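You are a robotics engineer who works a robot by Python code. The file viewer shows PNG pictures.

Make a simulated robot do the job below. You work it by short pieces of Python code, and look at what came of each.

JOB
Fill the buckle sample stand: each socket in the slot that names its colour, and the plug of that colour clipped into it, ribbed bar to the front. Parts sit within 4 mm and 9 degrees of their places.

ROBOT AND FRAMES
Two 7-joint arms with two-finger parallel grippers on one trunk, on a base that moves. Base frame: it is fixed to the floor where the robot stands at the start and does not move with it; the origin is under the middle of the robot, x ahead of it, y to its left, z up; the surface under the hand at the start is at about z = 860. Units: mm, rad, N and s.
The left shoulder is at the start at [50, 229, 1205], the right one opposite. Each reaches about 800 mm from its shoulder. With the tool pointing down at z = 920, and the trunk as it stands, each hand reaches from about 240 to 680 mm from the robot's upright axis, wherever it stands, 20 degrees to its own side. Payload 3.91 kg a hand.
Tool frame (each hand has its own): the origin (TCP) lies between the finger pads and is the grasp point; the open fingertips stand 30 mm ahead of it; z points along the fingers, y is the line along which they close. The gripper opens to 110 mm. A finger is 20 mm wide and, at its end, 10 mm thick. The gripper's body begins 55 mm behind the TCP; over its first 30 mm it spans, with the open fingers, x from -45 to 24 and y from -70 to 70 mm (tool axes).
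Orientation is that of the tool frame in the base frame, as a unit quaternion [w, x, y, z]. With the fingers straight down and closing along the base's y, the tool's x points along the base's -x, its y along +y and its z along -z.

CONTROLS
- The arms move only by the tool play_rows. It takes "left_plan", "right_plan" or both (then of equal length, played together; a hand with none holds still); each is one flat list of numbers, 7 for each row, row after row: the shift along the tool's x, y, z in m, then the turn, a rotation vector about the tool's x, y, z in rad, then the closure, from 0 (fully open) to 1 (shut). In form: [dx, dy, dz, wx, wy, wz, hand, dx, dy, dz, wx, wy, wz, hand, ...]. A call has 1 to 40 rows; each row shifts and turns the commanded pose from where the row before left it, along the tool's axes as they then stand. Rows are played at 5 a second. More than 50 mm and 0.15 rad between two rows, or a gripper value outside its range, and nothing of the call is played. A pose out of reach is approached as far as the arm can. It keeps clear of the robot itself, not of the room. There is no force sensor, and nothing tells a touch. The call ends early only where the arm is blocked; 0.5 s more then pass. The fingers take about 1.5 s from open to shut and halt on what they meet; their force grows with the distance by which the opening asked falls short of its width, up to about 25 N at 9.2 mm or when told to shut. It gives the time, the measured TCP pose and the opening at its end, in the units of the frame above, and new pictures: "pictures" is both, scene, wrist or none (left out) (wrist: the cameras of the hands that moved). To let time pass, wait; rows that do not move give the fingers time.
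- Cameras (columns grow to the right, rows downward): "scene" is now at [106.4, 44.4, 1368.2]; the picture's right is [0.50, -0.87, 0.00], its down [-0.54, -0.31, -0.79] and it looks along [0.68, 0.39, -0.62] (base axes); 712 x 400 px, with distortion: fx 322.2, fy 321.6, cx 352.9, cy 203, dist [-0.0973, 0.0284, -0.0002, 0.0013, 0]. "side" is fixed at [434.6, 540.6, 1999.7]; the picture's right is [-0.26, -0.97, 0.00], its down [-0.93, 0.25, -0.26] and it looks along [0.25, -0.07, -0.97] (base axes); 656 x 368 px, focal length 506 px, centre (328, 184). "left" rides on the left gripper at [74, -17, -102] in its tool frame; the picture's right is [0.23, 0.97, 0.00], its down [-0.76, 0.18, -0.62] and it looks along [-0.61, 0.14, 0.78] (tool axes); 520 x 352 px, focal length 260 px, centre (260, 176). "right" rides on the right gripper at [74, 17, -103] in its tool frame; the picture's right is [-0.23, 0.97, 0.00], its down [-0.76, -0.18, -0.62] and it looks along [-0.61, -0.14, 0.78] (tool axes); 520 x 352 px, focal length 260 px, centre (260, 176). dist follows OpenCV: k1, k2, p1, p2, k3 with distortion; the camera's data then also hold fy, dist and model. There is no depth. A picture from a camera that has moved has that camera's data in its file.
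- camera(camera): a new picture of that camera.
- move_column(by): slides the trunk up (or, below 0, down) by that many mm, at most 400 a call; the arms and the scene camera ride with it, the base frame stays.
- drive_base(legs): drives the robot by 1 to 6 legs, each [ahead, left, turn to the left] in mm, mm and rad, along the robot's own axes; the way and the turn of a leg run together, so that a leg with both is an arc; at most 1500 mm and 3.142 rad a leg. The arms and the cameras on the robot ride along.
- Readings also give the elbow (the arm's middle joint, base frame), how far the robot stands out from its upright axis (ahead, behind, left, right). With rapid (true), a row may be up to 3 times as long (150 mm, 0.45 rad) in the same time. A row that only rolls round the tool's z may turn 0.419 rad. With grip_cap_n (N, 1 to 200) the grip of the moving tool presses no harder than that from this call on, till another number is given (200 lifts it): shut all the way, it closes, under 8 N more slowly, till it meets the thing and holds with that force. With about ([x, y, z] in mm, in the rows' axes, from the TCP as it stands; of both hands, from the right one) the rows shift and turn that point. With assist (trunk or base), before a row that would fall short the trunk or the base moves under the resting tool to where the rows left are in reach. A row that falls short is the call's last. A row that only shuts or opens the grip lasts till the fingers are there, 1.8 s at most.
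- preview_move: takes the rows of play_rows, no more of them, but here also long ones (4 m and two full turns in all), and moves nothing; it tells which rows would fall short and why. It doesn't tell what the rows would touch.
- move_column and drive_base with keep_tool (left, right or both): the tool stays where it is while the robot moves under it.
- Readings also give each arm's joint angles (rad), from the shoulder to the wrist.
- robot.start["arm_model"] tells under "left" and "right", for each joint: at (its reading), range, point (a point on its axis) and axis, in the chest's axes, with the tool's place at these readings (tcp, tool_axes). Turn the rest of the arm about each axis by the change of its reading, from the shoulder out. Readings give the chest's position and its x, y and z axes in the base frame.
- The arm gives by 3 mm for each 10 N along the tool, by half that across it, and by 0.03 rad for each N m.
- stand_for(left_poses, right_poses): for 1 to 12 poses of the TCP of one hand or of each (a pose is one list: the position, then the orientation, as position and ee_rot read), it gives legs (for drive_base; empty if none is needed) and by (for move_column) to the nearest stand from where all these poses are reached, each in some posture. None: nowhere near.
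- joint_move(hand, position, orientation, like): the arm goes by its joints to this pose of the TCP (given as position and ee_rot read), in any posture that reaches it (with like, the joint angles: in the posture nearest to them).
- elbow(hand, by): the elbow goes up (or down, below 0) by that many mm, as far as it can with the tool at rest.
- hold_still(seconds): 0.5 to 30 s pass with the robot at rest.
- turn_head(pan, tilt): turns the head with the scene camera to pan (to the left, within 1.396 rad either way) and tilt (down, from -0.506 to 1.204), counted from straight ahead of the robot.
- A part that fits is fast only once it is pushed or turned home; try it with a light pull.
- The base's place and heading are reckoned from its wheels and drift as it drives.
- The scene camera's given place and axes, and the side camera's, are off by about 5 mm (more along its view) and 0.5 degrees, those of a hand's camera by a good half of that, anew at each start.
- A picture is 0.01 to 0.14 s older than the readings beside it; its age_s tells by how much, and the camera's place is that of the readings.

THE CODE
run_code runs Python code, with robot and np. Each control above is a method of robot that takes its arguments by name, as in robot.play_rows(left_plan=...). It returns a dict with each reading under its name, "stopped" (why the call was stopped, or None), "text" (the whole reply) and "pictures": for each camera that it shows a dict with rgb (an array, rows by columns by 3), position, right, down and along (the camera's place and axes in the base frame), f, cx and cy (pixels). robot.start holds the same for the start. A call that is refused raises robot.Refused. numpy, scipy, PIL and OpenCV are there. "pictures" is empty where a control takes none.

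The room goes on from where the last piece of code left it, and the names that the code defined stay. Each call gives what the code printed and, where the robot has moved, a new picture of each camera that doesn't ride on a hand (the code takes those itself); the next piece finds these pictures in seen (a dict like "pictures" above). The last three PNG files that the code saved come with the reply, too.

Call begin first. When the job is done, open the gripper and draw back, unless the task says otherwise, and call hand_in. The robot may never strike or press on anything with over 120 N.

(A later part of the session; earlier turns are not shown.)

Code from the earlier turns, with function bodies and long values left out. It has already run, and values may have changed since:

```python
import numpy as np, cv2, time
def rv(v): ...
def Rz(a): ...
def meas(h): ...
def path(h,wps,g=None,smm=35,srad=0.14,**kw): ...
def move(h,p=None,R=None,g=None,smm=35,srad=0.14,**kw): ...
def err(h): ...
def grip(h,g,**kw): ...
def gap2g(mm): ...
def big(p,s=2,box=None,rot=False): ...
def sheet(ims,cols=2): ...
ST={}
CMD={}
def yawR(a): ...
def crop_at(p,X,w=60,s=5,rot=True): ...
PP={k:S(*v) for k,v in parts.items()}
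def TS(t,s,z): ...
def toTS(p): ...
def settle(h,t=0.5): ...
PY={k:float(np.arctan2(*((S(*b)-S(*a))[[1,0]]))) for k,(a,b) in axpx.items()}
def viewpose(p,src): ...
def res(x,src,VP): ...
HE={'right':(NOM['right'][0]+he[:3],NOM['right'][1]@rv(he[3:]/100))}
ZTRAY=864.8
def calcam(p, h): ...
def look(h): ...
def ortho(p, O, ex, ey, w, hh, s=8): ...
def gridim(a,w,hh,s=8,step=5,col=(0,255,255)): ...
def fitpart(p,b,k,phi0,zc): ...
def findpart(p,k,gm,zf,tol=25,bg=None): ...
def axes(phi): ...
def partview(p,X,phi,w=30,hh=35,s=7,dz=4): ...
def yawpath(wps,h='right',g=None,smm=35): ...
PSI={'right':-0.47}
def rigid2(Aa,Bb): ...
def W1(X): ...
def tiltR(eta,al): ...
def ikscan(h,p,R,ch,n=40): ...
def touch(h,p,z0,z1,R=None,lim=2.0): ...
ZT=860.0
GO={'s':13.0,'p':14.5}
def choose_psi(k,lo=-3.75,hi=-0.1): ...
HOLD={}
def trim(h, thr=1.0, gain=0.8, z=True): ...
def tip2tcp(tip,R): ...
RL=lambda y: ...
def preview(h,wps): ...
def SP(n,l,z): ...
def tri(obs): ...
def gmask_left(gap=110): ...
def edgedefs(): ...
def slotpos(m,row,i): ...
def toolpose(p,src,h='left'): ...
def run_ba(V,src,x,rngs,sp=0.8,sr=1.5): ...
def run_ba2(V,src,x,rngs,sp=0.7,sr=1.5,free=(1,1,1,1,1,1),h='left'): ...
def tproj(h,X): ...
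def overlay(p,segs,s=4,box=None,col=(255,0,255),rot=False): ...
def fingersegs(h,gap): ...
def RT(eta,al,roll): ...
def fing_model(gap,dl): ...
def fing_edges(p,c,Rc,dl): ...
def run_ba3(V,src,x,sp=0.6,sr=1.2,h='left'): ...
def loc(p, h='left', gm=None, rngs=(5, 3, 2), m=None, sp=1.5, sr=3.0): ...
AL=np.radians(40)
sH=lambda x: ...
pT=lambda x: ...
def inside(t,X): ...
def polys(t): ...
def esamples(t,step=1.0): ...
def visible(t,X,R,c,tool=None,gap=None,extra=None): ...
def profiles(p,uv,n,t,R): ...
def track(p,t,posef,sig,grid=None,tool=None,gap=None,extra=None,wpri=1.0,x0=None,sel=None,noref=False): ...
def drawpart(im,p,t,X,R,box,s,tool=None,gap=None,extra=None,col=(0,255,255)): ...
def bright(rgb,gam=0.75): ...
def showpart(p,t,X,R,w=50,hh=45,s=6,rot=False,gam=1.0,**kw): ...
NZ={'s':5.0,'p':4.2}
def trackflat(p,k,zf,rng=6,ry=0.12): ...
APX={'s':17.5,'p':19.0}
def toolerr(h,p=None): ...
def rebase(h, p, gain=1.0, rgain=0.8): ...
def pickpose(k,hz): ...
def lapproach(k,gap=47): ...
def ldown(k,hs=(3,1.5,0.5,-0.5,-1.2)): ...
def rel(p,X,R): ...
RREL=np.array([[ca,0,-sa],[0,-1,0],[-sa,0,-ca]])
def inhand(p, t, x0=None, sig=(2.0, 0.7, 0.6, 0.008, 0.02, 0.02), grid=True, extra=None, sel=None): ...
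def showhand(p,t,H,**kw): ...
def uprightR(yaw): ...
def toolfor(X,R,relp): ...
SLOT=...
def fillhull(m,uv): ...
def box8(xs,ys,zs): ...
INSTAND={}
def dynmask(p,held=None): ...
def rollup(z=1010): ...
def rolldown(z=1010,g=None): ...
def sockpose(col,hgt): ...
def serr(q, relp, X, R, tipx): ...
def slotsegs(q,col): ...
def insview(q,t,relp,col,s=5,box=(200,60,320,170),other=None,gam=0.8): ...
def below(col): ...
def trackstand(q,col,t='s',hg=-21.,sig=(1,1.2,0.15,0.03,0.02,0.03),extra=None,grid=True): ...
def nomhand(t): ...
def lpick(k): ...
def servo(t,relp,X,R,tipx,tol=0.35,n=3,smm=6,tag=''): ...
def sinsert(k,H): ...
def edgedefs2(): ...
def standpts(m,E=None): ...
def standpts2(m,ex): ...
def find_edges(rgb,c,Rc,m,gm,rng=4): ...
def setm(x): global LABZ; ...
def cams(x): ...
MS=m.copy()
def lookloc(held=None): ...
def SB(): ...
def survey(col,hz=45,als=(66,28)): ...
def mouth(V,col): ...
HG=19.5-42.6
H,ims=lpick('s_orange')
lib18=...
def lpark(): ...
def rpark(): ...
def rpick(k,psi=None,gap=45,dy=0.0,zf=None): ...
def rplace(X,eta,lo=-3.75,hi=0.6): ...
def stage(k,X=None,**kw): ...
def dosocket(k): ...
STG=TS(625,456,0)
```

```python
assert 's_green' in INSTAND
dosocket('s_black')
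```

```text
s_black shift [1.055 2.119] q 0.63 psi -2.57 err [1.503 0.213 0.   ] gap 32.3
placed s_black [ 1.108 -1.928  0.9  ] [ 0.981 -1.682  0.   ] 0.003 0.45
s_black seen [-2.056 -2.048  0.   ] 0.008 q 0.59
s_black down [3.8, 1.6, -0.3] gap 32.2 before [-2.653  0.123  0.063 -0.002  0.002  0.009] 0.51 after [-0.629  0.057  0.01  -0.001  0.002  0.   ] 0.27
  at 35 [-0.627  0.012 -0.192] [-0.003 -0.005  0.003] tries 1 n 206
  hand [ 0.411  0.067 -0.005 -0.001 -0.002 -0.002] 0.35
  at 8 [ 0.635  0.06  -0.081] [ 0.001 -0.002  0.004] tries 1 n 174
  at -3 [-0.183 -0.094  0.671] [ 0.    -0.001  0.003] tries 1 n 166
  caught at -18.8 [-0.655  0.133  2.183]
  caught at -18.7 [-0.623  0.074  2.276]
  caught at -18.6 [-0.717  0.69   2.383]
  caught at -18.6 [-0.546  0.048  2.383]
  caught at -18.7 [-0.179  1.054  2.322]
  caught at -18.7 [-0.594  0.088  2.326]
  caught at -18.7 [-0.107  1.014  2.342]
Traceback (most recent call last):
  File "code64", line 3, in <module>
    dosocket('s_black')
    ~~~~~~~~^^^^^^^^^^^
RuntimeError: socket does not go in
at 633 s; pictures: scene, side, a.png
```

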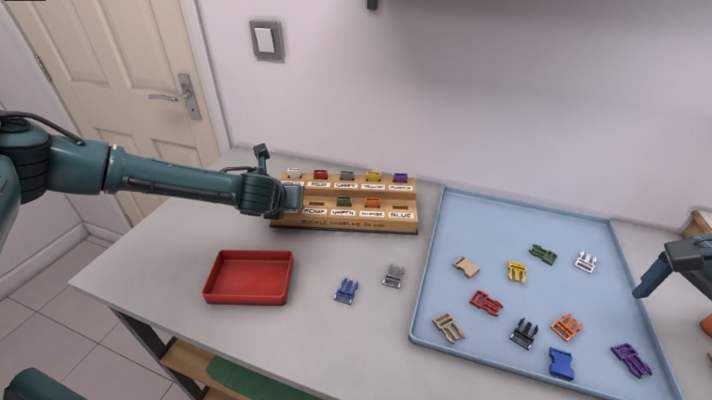

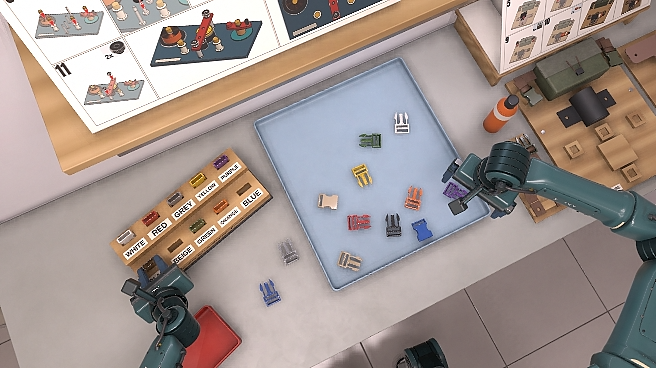

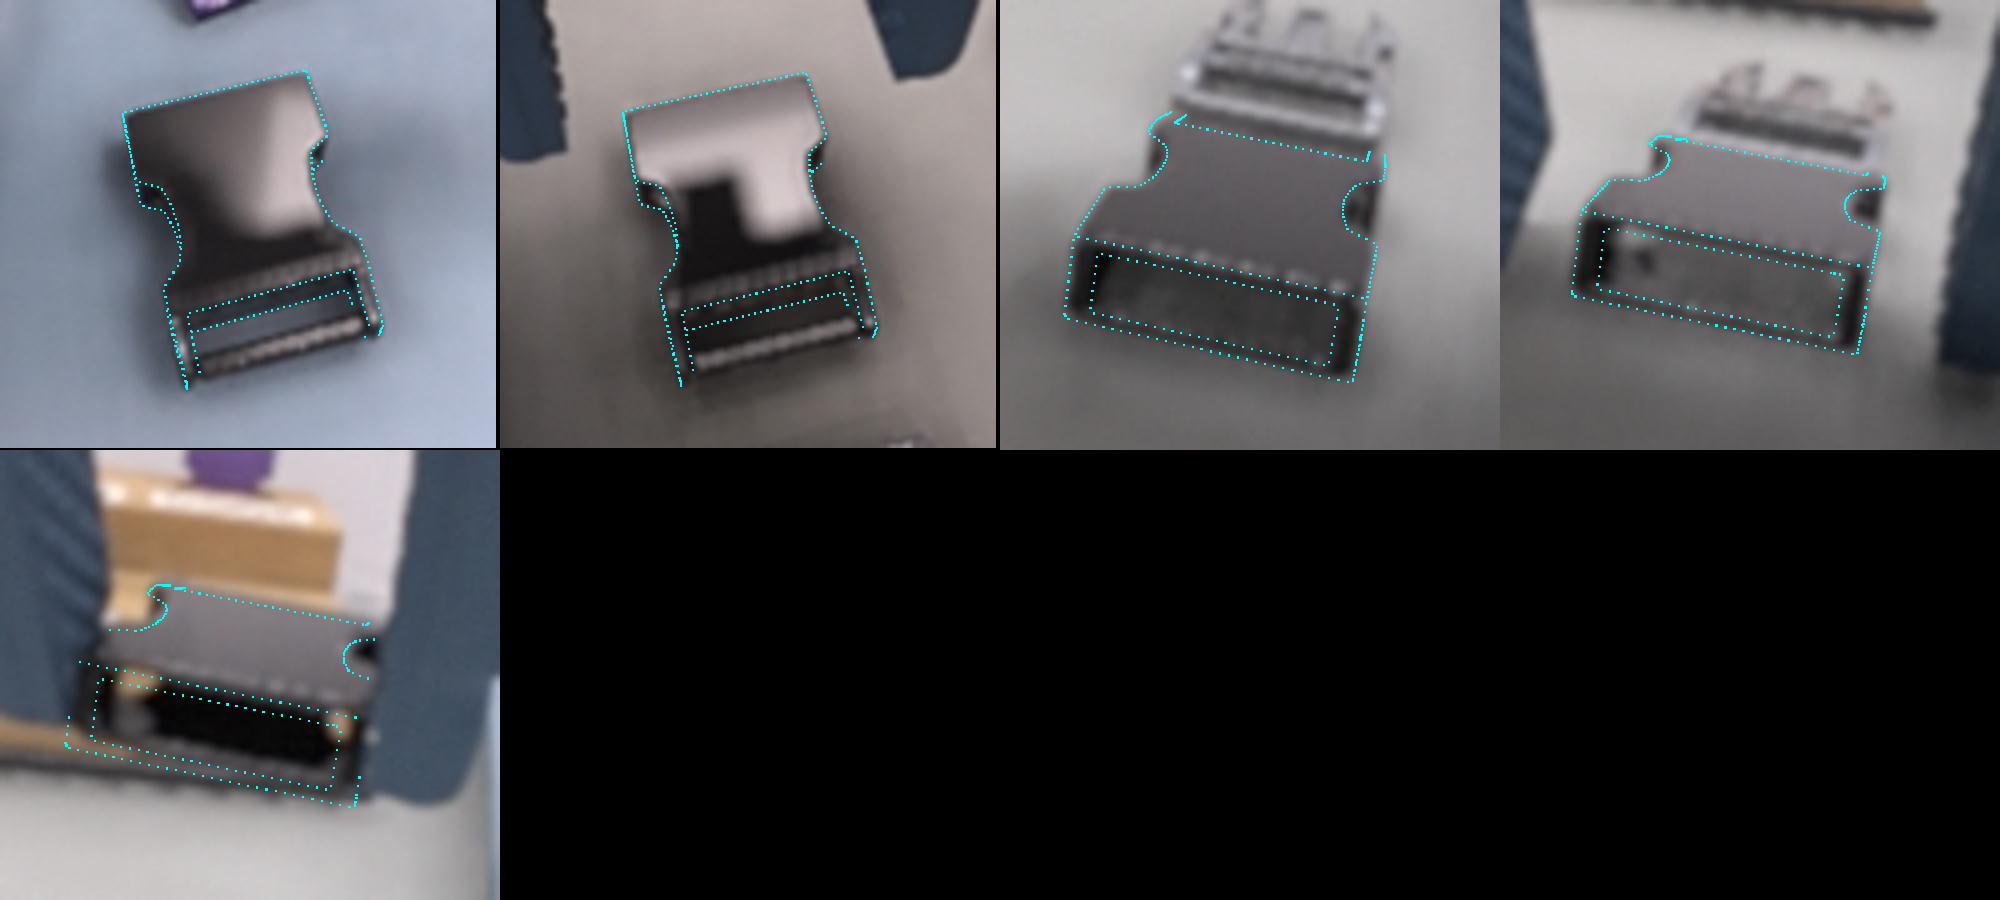

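```python
q=lookloc(('s',H['rel'])); ims=[]
for x0 in(-5,-3.5,-2):
    H2=inhand(q,'s',x0=[x0,0,0,0,0,0],sig=(6,0.12,0.05,0.004,0.003,0.012),grid=False,sel=lambda P:P[:,0]>3); print(H2['x'],H2['q'],serr(q,H2['rel'],*sockpose('black',HG),21.3))
    ims.append(insview(q,'s',H2['rel'],'black',6,(215,100,320,185),gam=0.55))
print((q['tool'][0]+q['tool'][1]@[-10,0,30])[2]-MS[4])
sheet(ims,3).save('a.png')
```

```text
[-6.29  -0.053 -0.021 -0.     0.002  0.002] 0.48824719918200576 (array([-0.06 ,  1.159, -2.254]), array([-0.006, -0.006,  0.003]))
[-6.214 -0.056 -0.021  0.001  0.002  0.008] 0.49012662689787073 (array([-0.095,  1.157, -2.178]), array([-0.006, -0.012,  0.005]))
[-6.261 -0.054 -0.021  0.001  0.002  0.007] 0.4908689988283682 (array([-0.094,  1.156, -2.225]), array([-0.006, -0.012,  0.005]))
4.4519101912686665
at 633 s; pictures: a.png
```

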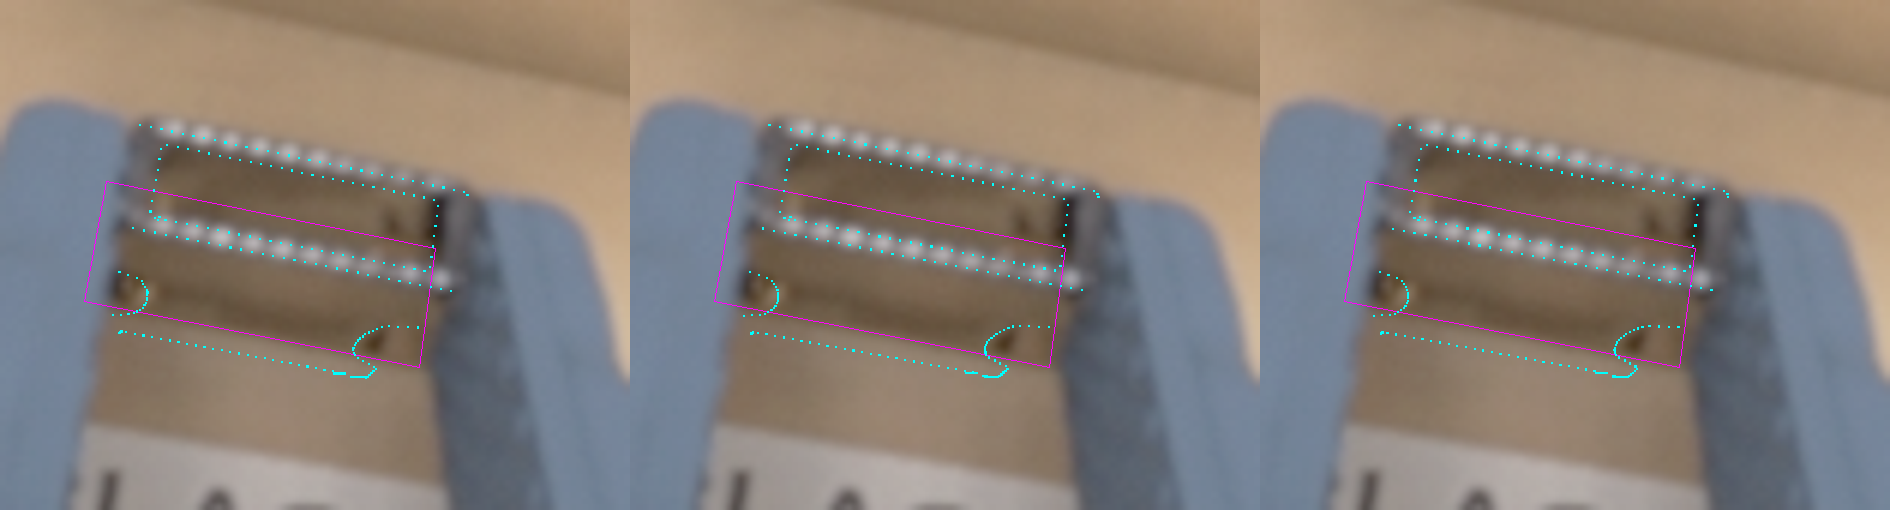

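```python
grip('left',gap2g(45))
p,R=CMD['left']; path('left',[(p+[0,0,12],R,5),(p+[0,0,30],R,10)])
INSTAND['s_black']=sockpose('black',HG); rebase('left',lookloc()); grip('left',gap2g(100))
ims=[]
for col in('black','green'):
    V=survey(col,als=(66,32) if col!='green' else (32,66)); M,xs,im=mouth(V,col); ims+=im; print(col,M,xs[:,[0,1,3,4,5]],[v['n'] for v in V])
sheet(ims,2).save('a.png')
```

```text
black [ 0.152  0.549 19.626] [[ 0.187  0.578  0.018 -0.003  0.007]
 [ 0.128  0.558 -0.004 -0.005 -0.011]] [172, 172]
green [-0.15   0.724 19.475] [[ 0.03   0.704 -0.008 -0.002  0.005]
 [-0.352  0.66   0.031 -0.003 -0.001]] [212, 193]
at 643 s; pictures: scene, side, a.png
```

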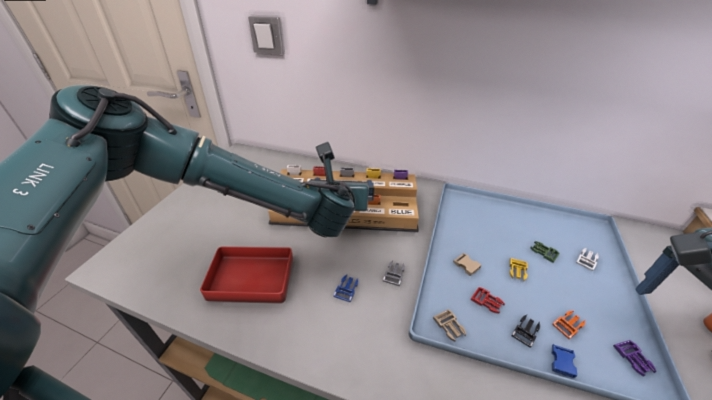

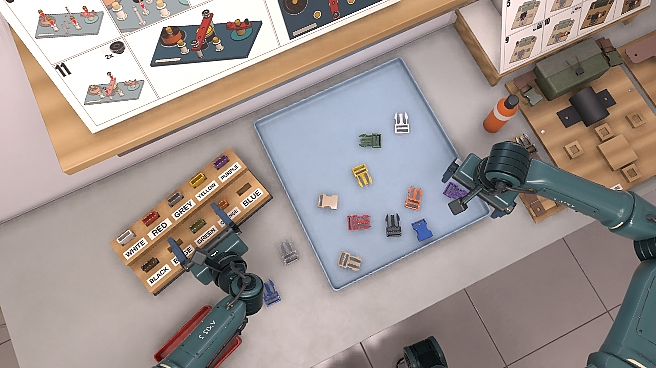

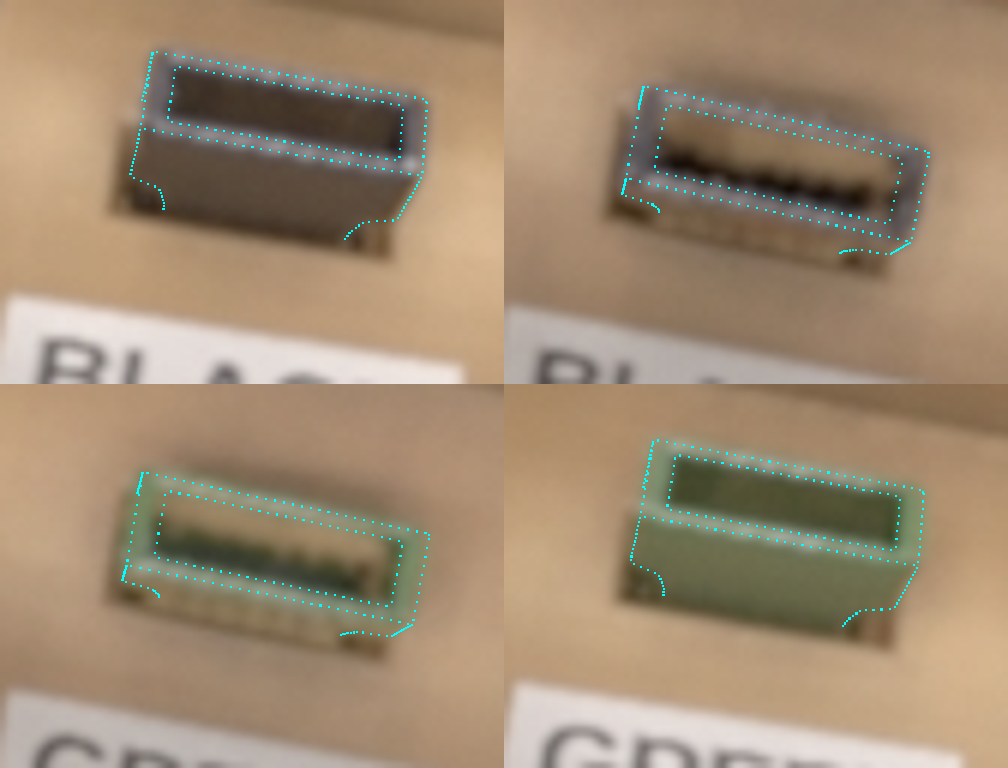

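```python
lib19=r'''
TIGHT=(3.5,0.12,0.05,0.004,0.003,0.012)
def inhand(p,t,x0=None,sig=TIGHT,grid=True,extra=None,sel=None):
    pt,Rt=p['tool']; G=np.array([APX[t]-2,0,0])
    def relp(x):
        R=RREL@rv(x[3:]); return nomhand(t)+RREL@(x[:3]+G)-R@G,R
    def pf(x):
        X,R=relp(x); return pt+Rt@X,Rt@R
    starts=[np.array([v,0,0,0,0,0.]) for v in(-6,-3,0,3)] if grid or x0 is None else [np.array(x0),np.array(x0)+[2.5,0,0,0,0,0],np.array(x0)-[2.5,0,0,0,0,0]]
    x,q=max((track(p,t,pf,sig,None,p['tool'],p['gap'],extra=extra,x0=s0,sel=sel) for s0 in starts),key=lambda o:o[1])
    return dict(x=x,q=q,rel=relp(x),world=pf(x))
'''
open('lib19.py','w').write(lib19); exec(lib19)
dosocket('s_beige')
```

```text
s_beige shift [0.255 1.656] q 0.77 psi -1.93 err [ 0.863 -0.148  1.3  ] gap 32.4
placed s_beige [0.108 1.272 1.7  ] [-1.681  0.572  0.   ] -0.027 0.62
s_beige seen [-2.187 -0.161  0.   ] 0.004 q 0.58
s_beige down [4.1, 1.5, 0.0] gap 32.4 before [-2.625  0.117  0.003 -0.002 -0.     0.009] 0.57 after [-1.919 -0.016  0.036 -0.002  0.004  0.007] 0.59
  at 35 [ 1.835  2.395 -0.674] [-0.002  0.003 -0.003] tries 1 n 247
  hand [-2.808 -0.003  0.033  0.001 -0.001  0.017] 0.5
  at 8 [-0.477 -0.259  0.437] [-0.006 -0.    -0.   ] tries 1 n 232
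  at -3 [-0.356 -0.09  -0.367] [ 0.002 -0.001  0.   ] tries 1 n 218
  bottom at -23.9 [-0.368  0.991  0.692]
  stands [-0.809  0.676  0.131  0.036 -0.008 -0.002] 0.67
at 693 s; pictures: scene, side, a.png
```

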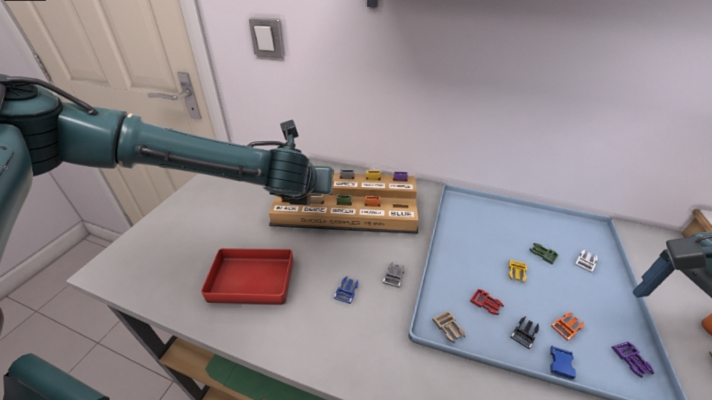

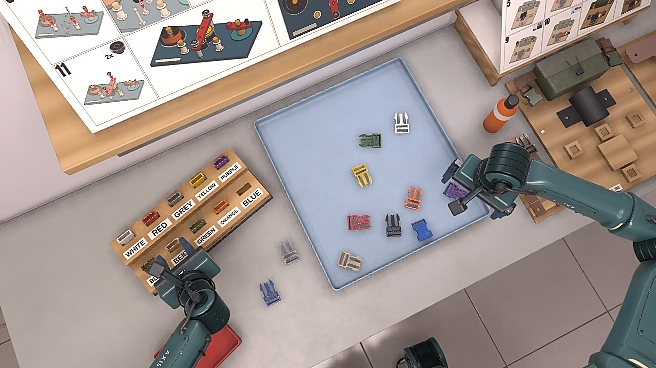

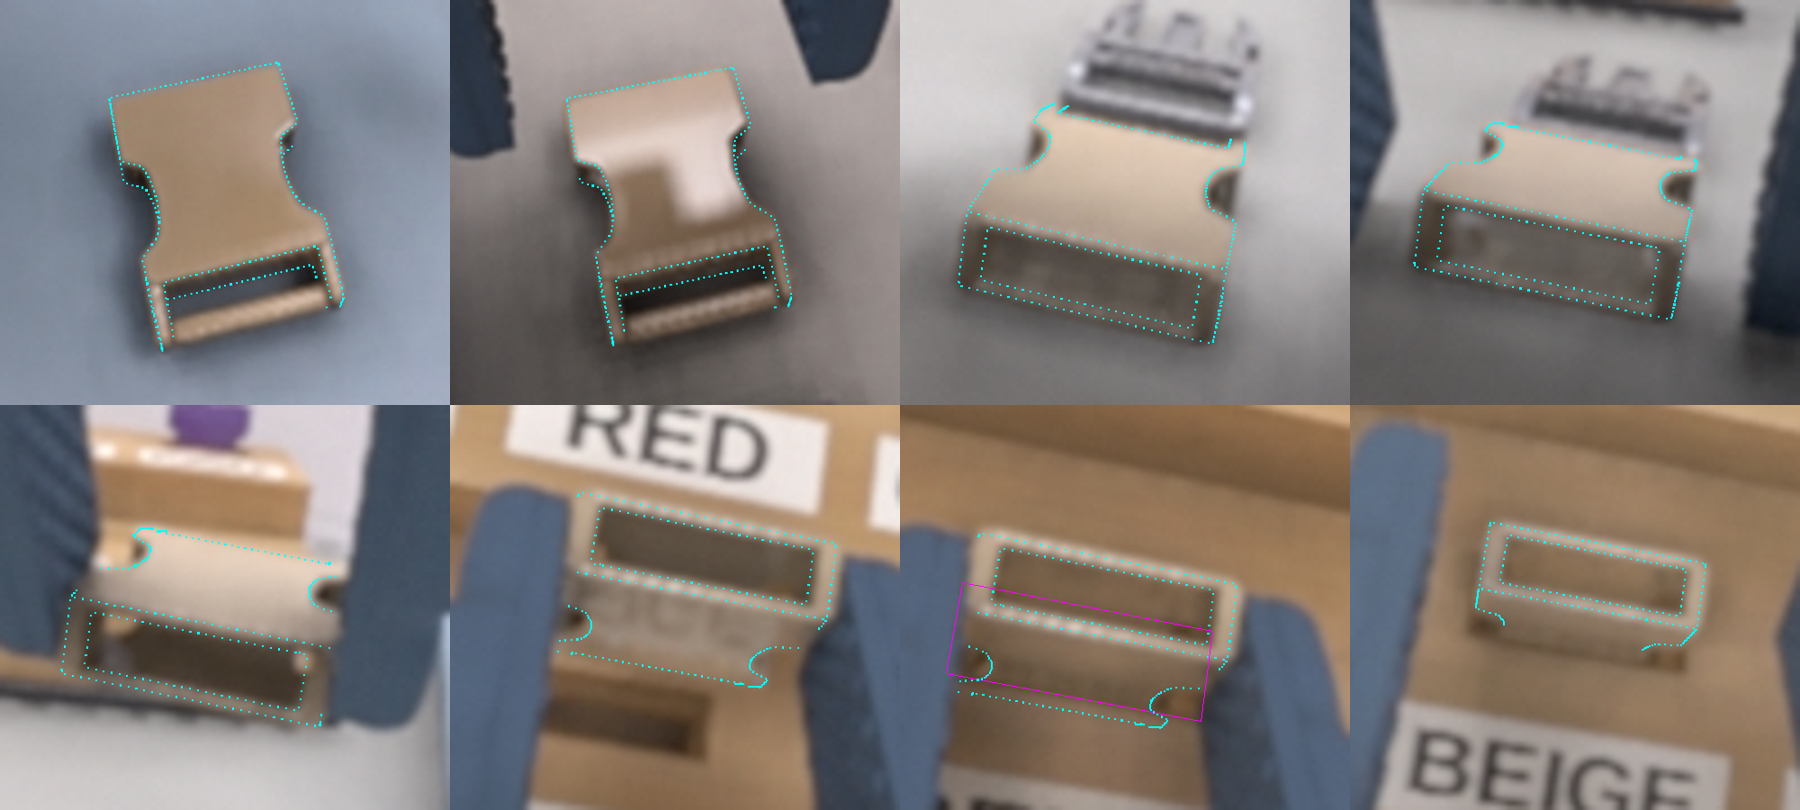

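```python
GO['s']=9.0
dosocket('s_blue')
```

```text
s_blue shift [1.866 1.645] q 0.45 psi -3.0 err [-0.084 -0.452  0.8  ] gap 32.1
placed s_blue [2.087 0.977 1.2  ] [0.858 1.465 0.   ] -0.01 0.56
s_blue seen [1.625 0.951 0.   ] -0.001 q 0.52
s_blue down [2.0, 0.6, 0.4] gap 32.5 before [ 1.721  0.478  0.011 -0.001  0.    -0.007] 0.46 after [ 0.16  -0.074  0.028 -0.003  0.003 -0.015] 0.57
  at 35 [ 2.217 -0.39   0.849] [ 0.003  0.003 -0.002] tries 1 n 158
  hand [-1.438  0.079 -0.002 -0.     0.002  0.001] 0.59
  at 8 [-0.414  0.859 -0.378] [0.001 0.004 0.   ] tries 1 n 131
  at -3 [ 0.515 -0.34  -0.549] [0.002 0.004 0.001] tries 3 n 124
  bottom at -24.1 [-0.422  0.095  0.549]
  stands [-0.728  0.051  0.093  0.039 -0.007  0.004] 0.67
at 744 s; pictures: scene, side, a.png
```

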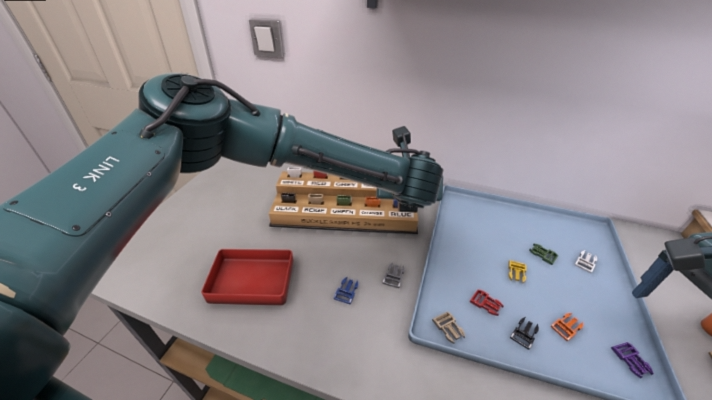

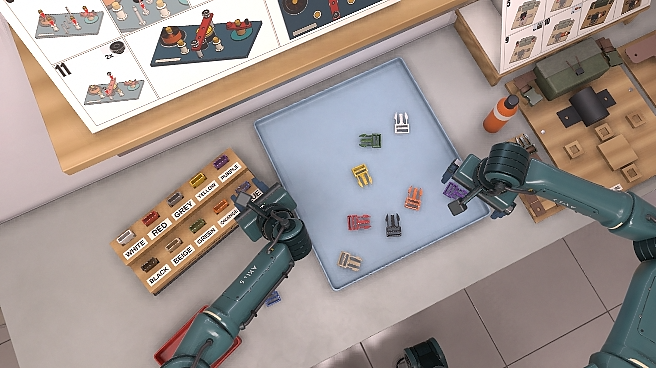

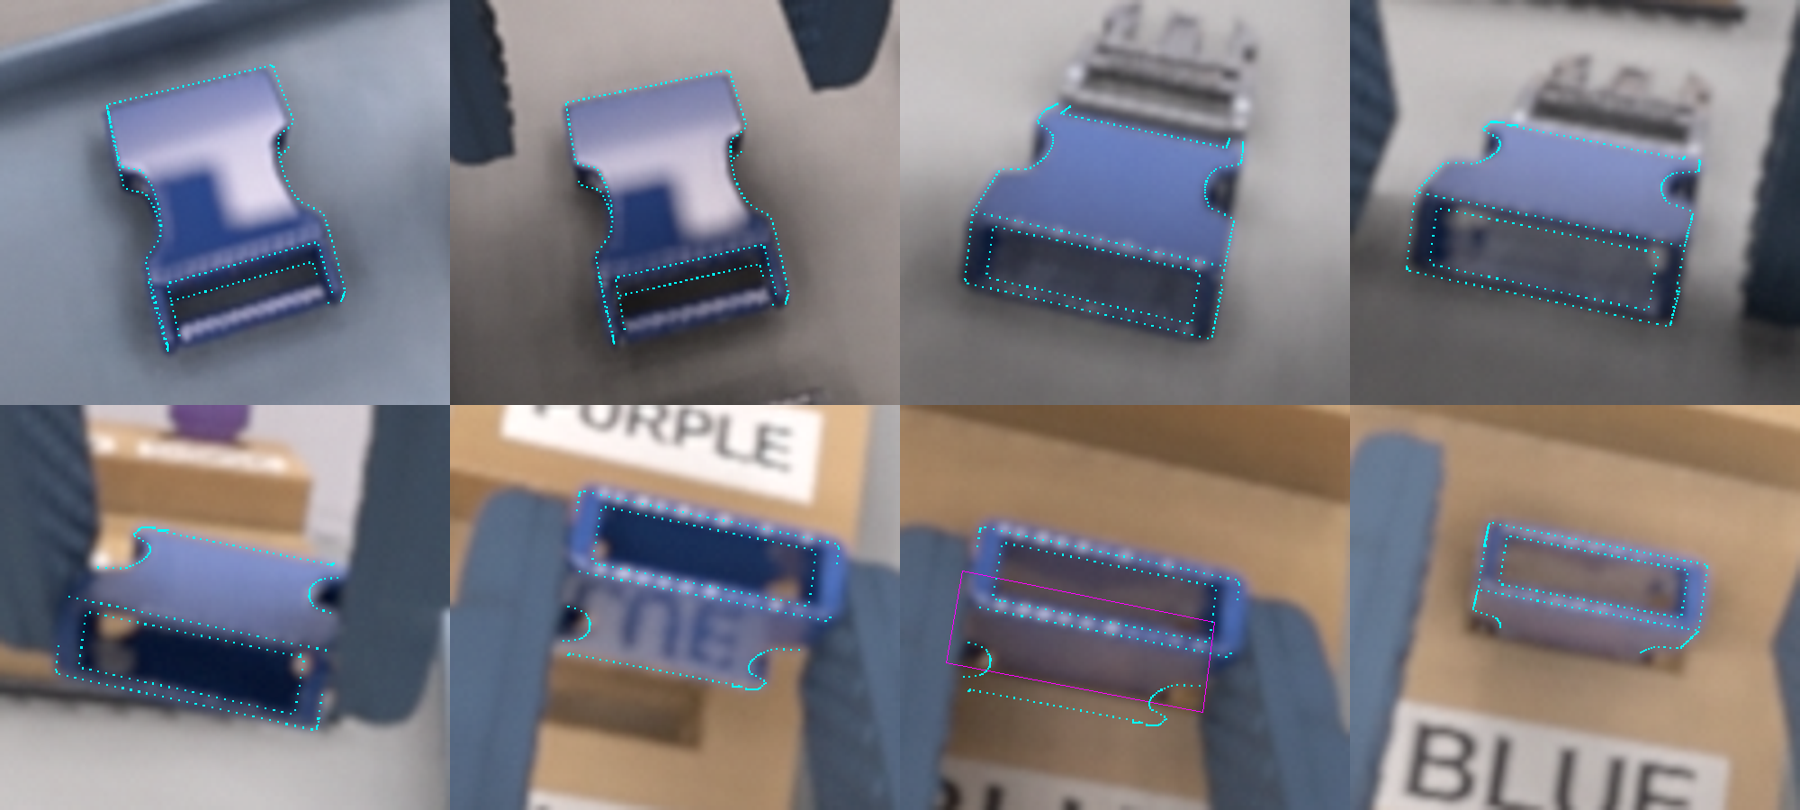

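```python
STG=TS(620,456,0)
lpark(); ims=stage('p_red')
rolldown(g=gap2g(62)); H,im=lpick('p_red'); ims+=im; rollup()
q=lookloc(('p',H['rel'])); rebase('left',q); H2=inhand(q,'p'); print(H2['x'],H2['q']); ims.append(showhand(q,'p',H2,s=5,w=50))
sheet(ims,3).save('a.png')
```

```text
p_red shift [0.654 1.054] q 0.79 psi -1.74 err [ 1.563  1.252 -0.4  ] gap 32.4
placed p_red [2.485 1.029 2.9  ] [4.648 0.49  0.   ] -0.0 0.73
p_red seen [5.138 0.647 0.   ] -0.002 q 0.66
p_red down [3.7, -0.0, -0.1] gap 32.2 before [ 0.354  0.301 -0.005 -0.001 -0.     0.001] 0.61 after [ 0.014  0.029 -0.002 -0.001  0.    -0.008] 0.59
[-1.204  0.006  0.004 -0.001 -0.001 -0.009] 0.6457989824497705
at 782 s; pictures: scene, side, a.png
```

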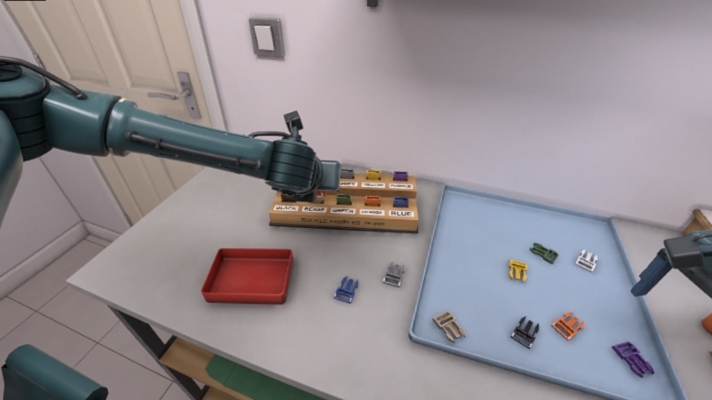

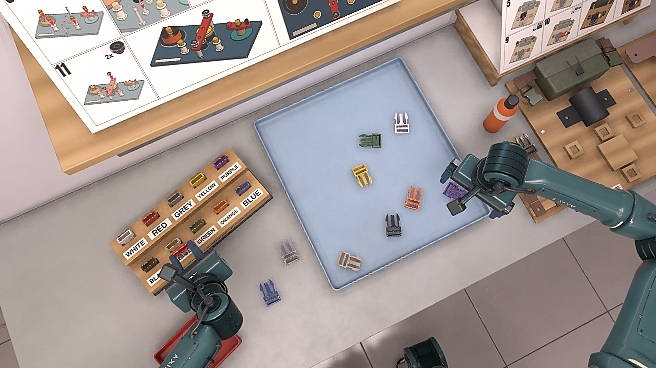

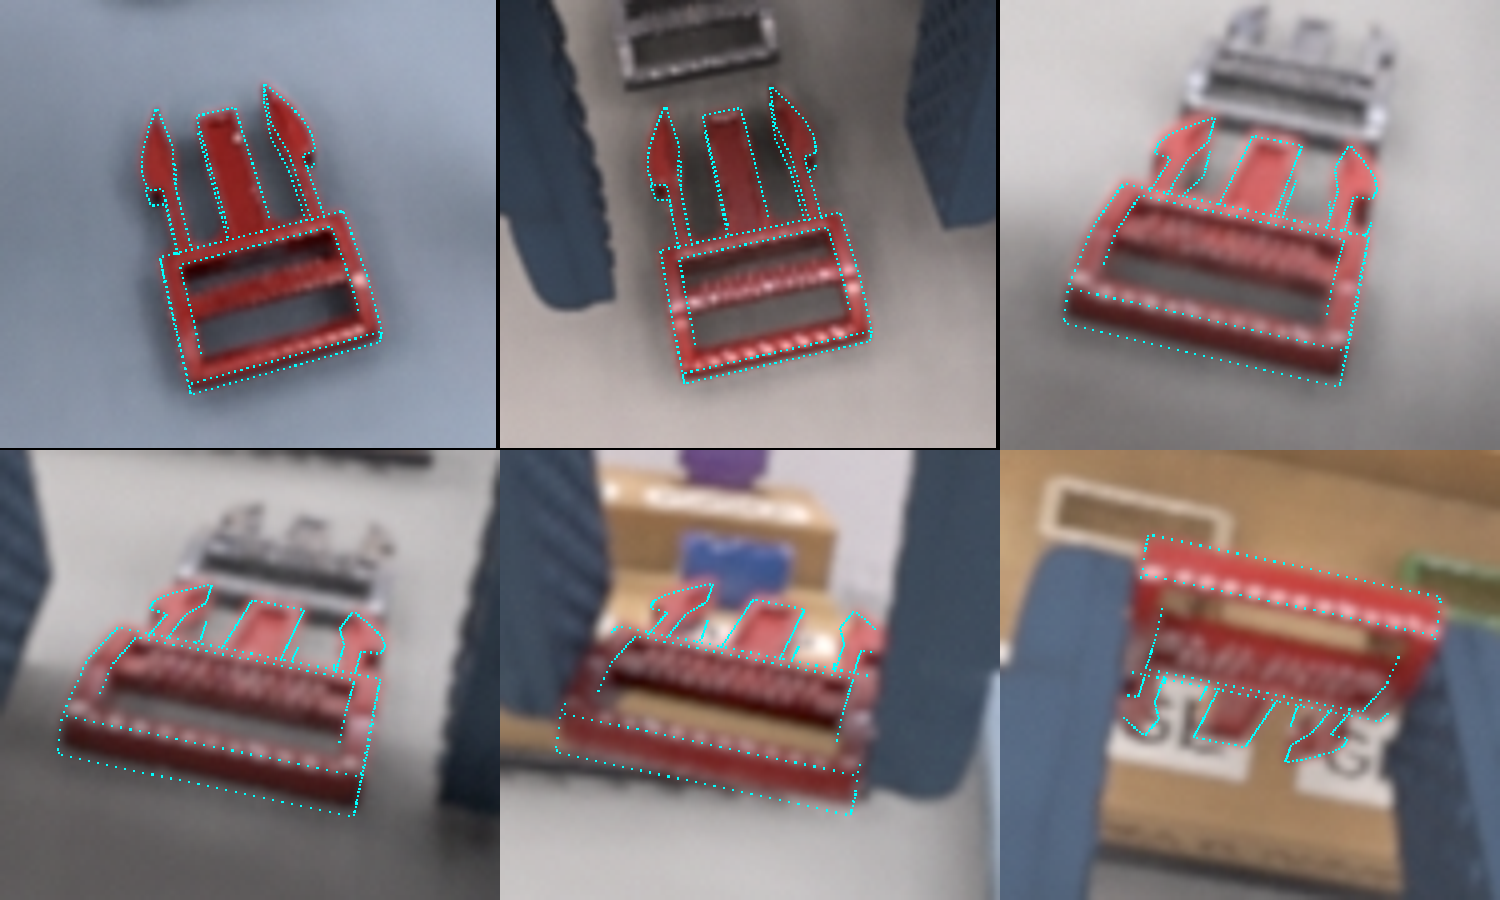

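```python
H=H2; relp=H['rel']
pm=TS(735,640,1020)
Ri=RT(0.193-0.3,np.radians(72),2.5*np.pi); Xp=TS(700,530,1010); pi_=Xp-Ri@relp[0]
wps=[(pm,RT(0.33,0.78,1.5*np.pi)),(pm,RT(0.2,0.8,2*np.pi)),(pi_,Ri)]
print(preview('left',wps)); path('left',wps); print(ST['left_joint angles'])
Rr_=RT(0.193+1.65,np.radians(48),0); cpos=TS(715,315,1030); pr=cpos-Rr_@HE['right'][0]
print('right tips',toTS(pr+Rr_@[0,55,30]),toTS(pr+Rr_@[0,-55,30]),'left cam',toTS(pi_+Ri@[85,-17,-115]))
yawpath([(TS(660,230,1040),-4.44)],g=gap2g(90)); print(ST['right_joint angles'])
wps=[(pr+TS(0,-60,0),Rr_),(pr,Rr_)]; print(preview('right',wps)); path('right',wps); print(ST['right_joint angles'])
PR=look('right'); pt,Rt=meas('left'); Xw=pt+Rt@relp[0]
sheet([big(PR,2,rot=True),crop_at(PR,Xw,44,8)]).save('a.png')
```

```text
('every row is in reach', 33)
[0.703, 0.995, -1.072, 2.248, -0.04, -0.885, 2.782]
right tips [664.358 458.677 996.898] [774.014 467.38  996.898] left cam [ 536.705  483.13  1073.897]
[1.428, 0.564, -1.276, 1.6, -1.689, 1.794, 2.508]
('every row is in reach', 8)
[1.199, 0.171, -1.047, 1.091, -1.47, 1.236, 2.215]
at 797 s; pictures: scene, side
```

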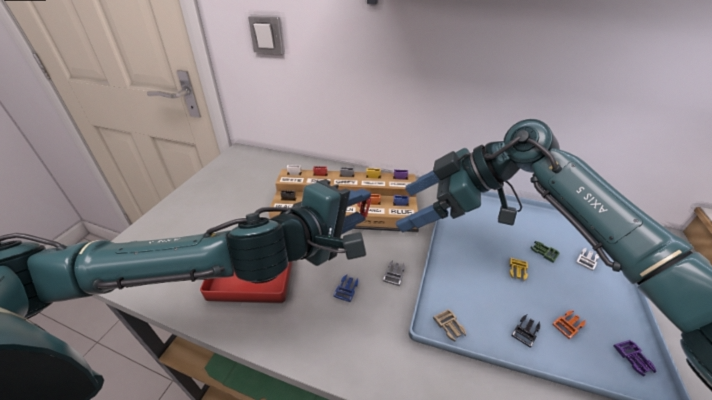

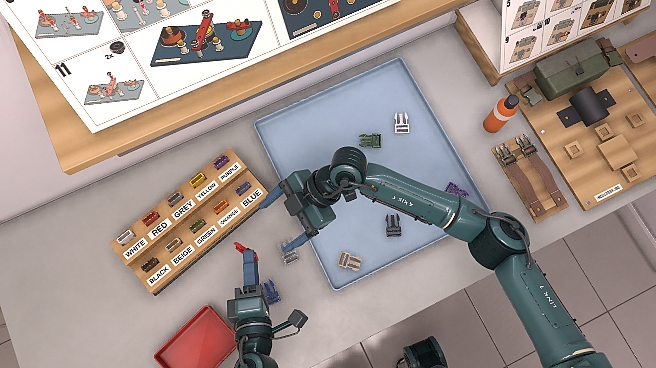

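View /workdir/runs/start0/a.png

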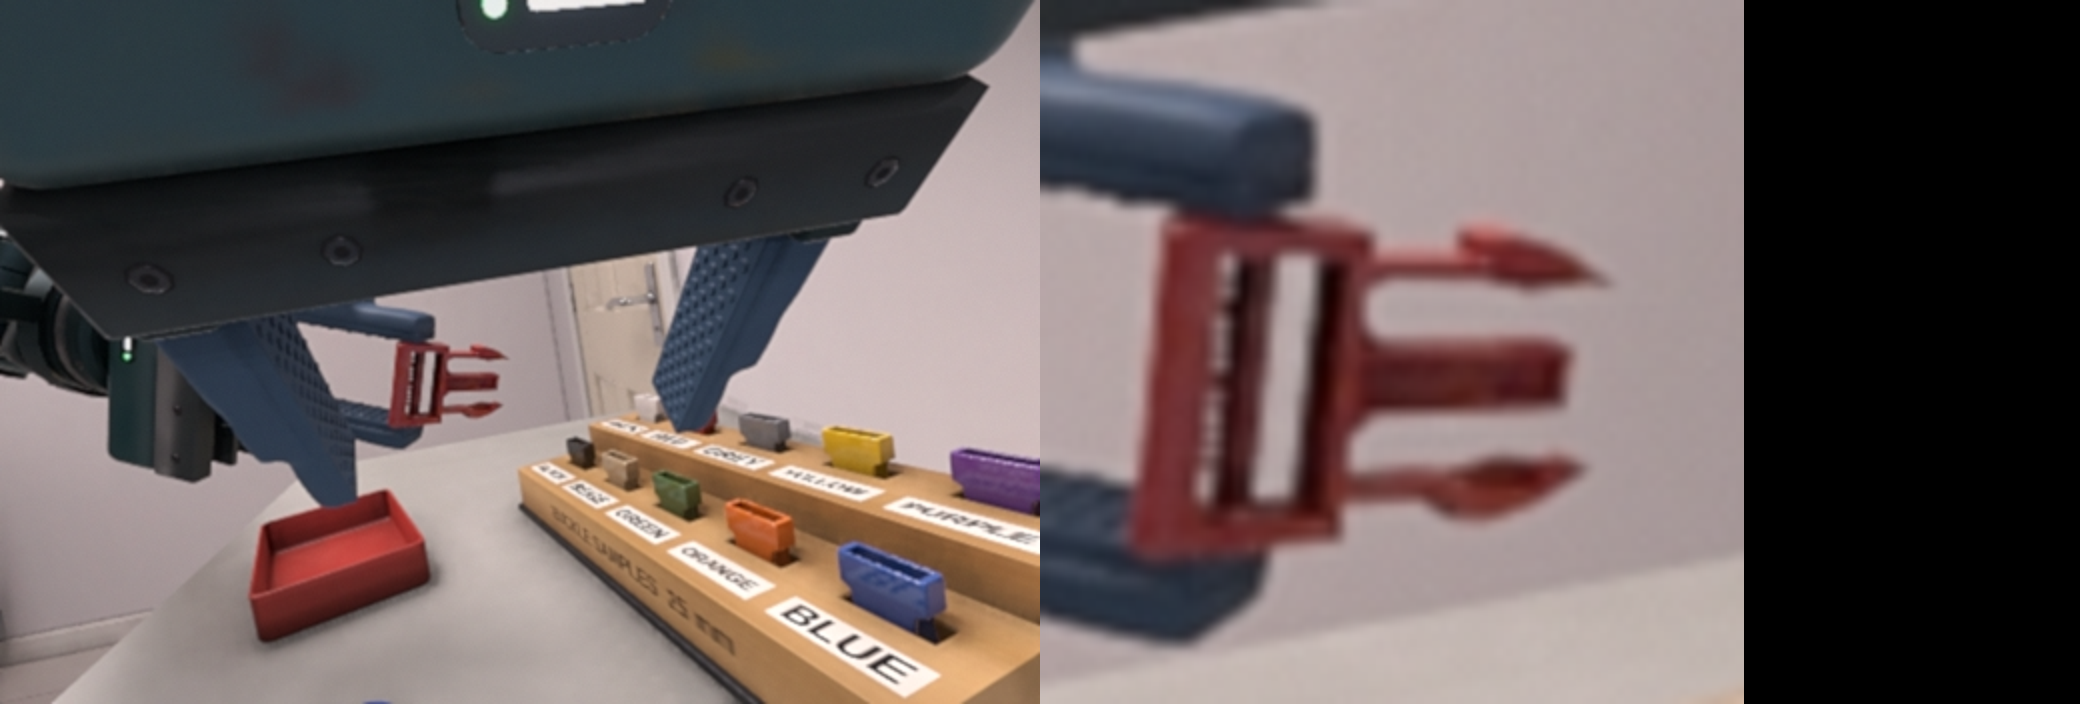

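```python
path('right',[(pr+TS(0,-70,0),Rr_),(TS(660,230,1040),yawR(-4.44))]); PSI['right']=-4.44
yawpath([([590,190,1030],-0.9)],g=0.0)
path('left',[(pm,RT(0.2,0.8,2*np.pi))]); rollup(); print(ST['left_joint angles'],ST['left_elbow'])
lib20=r'''
ZM=19.5
def plugpose(col,tip,off=(0,0),dyaw=0):
    # tip: height of the prong tips over the socket's mouth
    return slotpos(MS,*SLOT[col])+SB()@[off[0],off[1],ZM+tip+26.2],uprightR(MS[2]+dyaw)
def heldmask(q,relp,t='p'):
    pt,Rt=q['tool']; Xh,Rh=pt+Rt@relp[0],Rt@relp[1]; return lambda W:inside(t,(W-Xh)@Rh)
def sockmeas(q,col,relp):
    X0,R0=sockpose(col,HG); B=SB(); M=X0+[0,0,21.3]
    def pf(x):
        Rr_=rv(B@x[3:]); return M+B@x[:3]+Rr_@(X0-M),Rr_@R0
    bl=below(col); hm=heldmask(q,relp); ex=lambda W:bl(W)|hm(W)
    res=[track(q,'s',pf,(1.5,2.5,0.05,0.03,0.02,0.03),None,q['tool'],q['gap'],extra=ex,x0=[0,b,0,0,0,0]) for b in(-2.4,-1.2,0,1.2,2.4)]
    x,qq=max(res,key=lambda o:o[1])
    return x,qq,pf(x),[(round(float(r[0][1]),1),round(float(r[1]),2)) for r in res]
def phover(k,H):
    col=k[2:]; relp=H['rel']; a,r_=axes(MS[2])
    X,R=plugpose(col,45); pt,Rt=toolfor(X,R,relp); p0=CMD['left'][0]
    path('left',[([p0[0],p0[1],pt[2]],Rt),(pt,Rt)])
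    q,e=servo('p',relp,*plugpose(col,38,(0,4)),-26.2,n=1,smm=15,tag='38')
    settle('left'); q=lookloc(('p',relp))
    H=inhand(q,'p',x0=H['x'],grid=False); relp=H['rel']
    x,qq,pose,allr=sockmeas(q,col,relp); print('  hand',H['x'],round(H['q'],2),'socket',x,round(qq,2),allr)
    return H,x,pose,insview(q,'p',relp,col,6,(215,90,320,205),other=pose)
'''
open('lib20.py','w').write(lib20); exec(lib20)
k='p_red'; col='red'
H,sx,spose,im=phover(k,H); relp=H['rel']; ims=[im]
for tp in(12,3):
    q,e=servo('p',relp,*plugpose(col,tp,sx[:2]),-26.2,n=1 if tp>5 else 3,smm=8,tag=str(tp))
    ims.append(insview(q,'p',relp,col,6,(215,90,320,205),other=spose))
sheet(ims,3).save('a.png')
```

```text
[1.834, 0.84, -2.145, 1.901, 0.654, -1.098, -1.417] [262.7, 880.6, 1253.7]
  at 38 [-0.549  0.013 -1.192] [-0.001  0.002  0.004] tries 1 n 104
  hand [-1.513  0.04   0.003 -0.001 -0.001 -0.006] 0.65 socket [ 0.012 -2.873  0.    -0.013 -0.004 -0.016] 0.57 [(-2.9, 0.57), (-1.4, 0.5), (0.7, 0.55), (0.8, 0.55), (0.7, 0.55)]
  at 12 [ 1.058 -1.132  0.883] [-0.    -0.     0.004] tries 1 n 124
  at 3 [-0.161  0.192  0.419] [-0.003 -0.002  0.004] tries 3 n 128
at 818 s; pictures: scene, side, a.png
```

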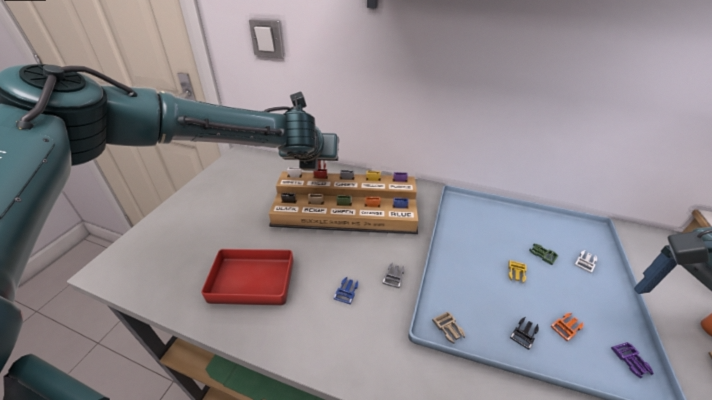

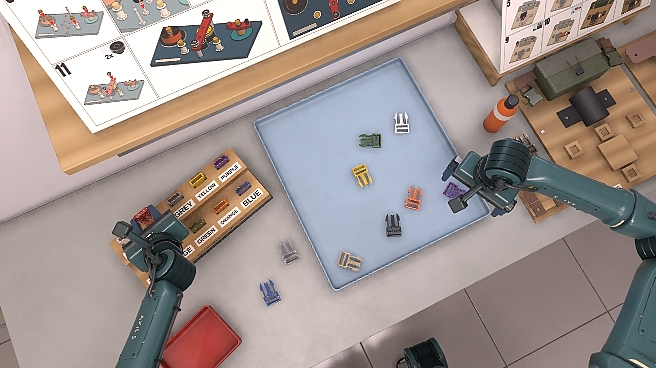

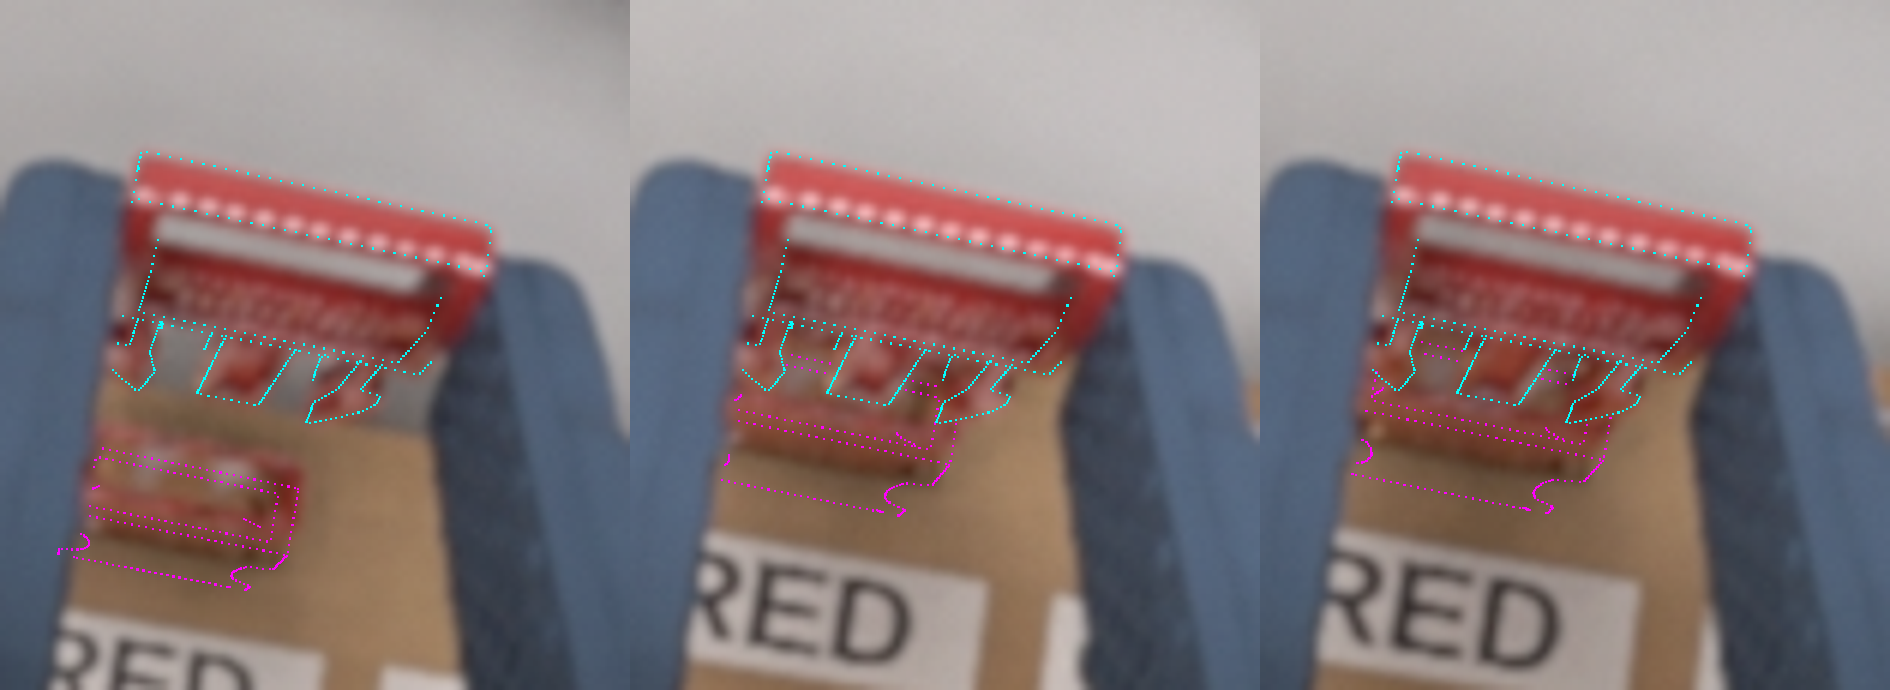

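```python
sx=np.array([0.45,0.0]); X0,R0=sockpose(col,HG); spose=(X0+SB()@[*sx,0],R0)
q,e=servo('p',relp,*plugpose(col,3,sx),-26.2,tol=0.3,n=4,smm=3,tag='3'); ims=[insview(q,'p',relp,col,5,(215,90,320,185),other=spose)]
for tp in(0,-2,-4,-6,-8,-10,-12):
    X,R=plugpose(col,tp,sx); move('left',*toolfor(X,R,relp),smm=2)
    q=lookloc(('p',relp)); e,w=serr(q,relp,X,R,-26.2); H2=inhand(q,'p',x0=H['x'],grid=False,sig=(3.5,0.12,0.05,0.004,0.03,0.012),sel=lambda P:P[:,0]>4)
    print(tp,e,w,H2['x'],round(H2['q'],2)); ims.append(insview(q,'p',relp,col,5,(215,90,320,185),other=spose))
    if e[2]>2.2: break
sheet(ims[:1]+ims[-5:],3).save('a.png')
```

```text
at 3 [-0.122  0.496 -0.503] [0.006 0.    0.002] tries 4 n 128
0 [-0.497  0.243 -0.002] [ 0.004 -0.001  0.001] [-1.622 -0.003  0.005 -0.001  0.012 -0.005] 0.72
-2 [-0.303  0.234  0.479] [ 0.004 -0.     0.001] [-1.672  0.044  0.009 -0.001  0.007 -0.006] 0.73
-4 [-0.186 -0.801  0.137] [ 0.004 -0.     0.001] [-1.503  0.     0.002 -0.002  0.002 -0.005] 0.72
-6 [-0.357 -0.768  1.342] [0.005 0.    0.001] [-1.512 -0.001  0.005 -0.002  0.004 -0.003] 0.71
-8 [ 0.099 -0.37   1.382] [0.008 0.001 0.001] [-1.515  0.005  0.002 -0.002 -0.001 -0.004] 0.73
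-10 [ 0.052 -0.426  2.123] [0.007 0.001 0.001] [-1.512 -0.032  0.004 -0.002  0.004 -0.004] 0.72
-12 [ 0.067 -0.645  2.605] [ 0.009 -0.     0.001] [-1.496 -0.036  0.009 -0.002 -0.002 -0.004] 0.72
at 824 s; pictures: scene, side, a.png
```

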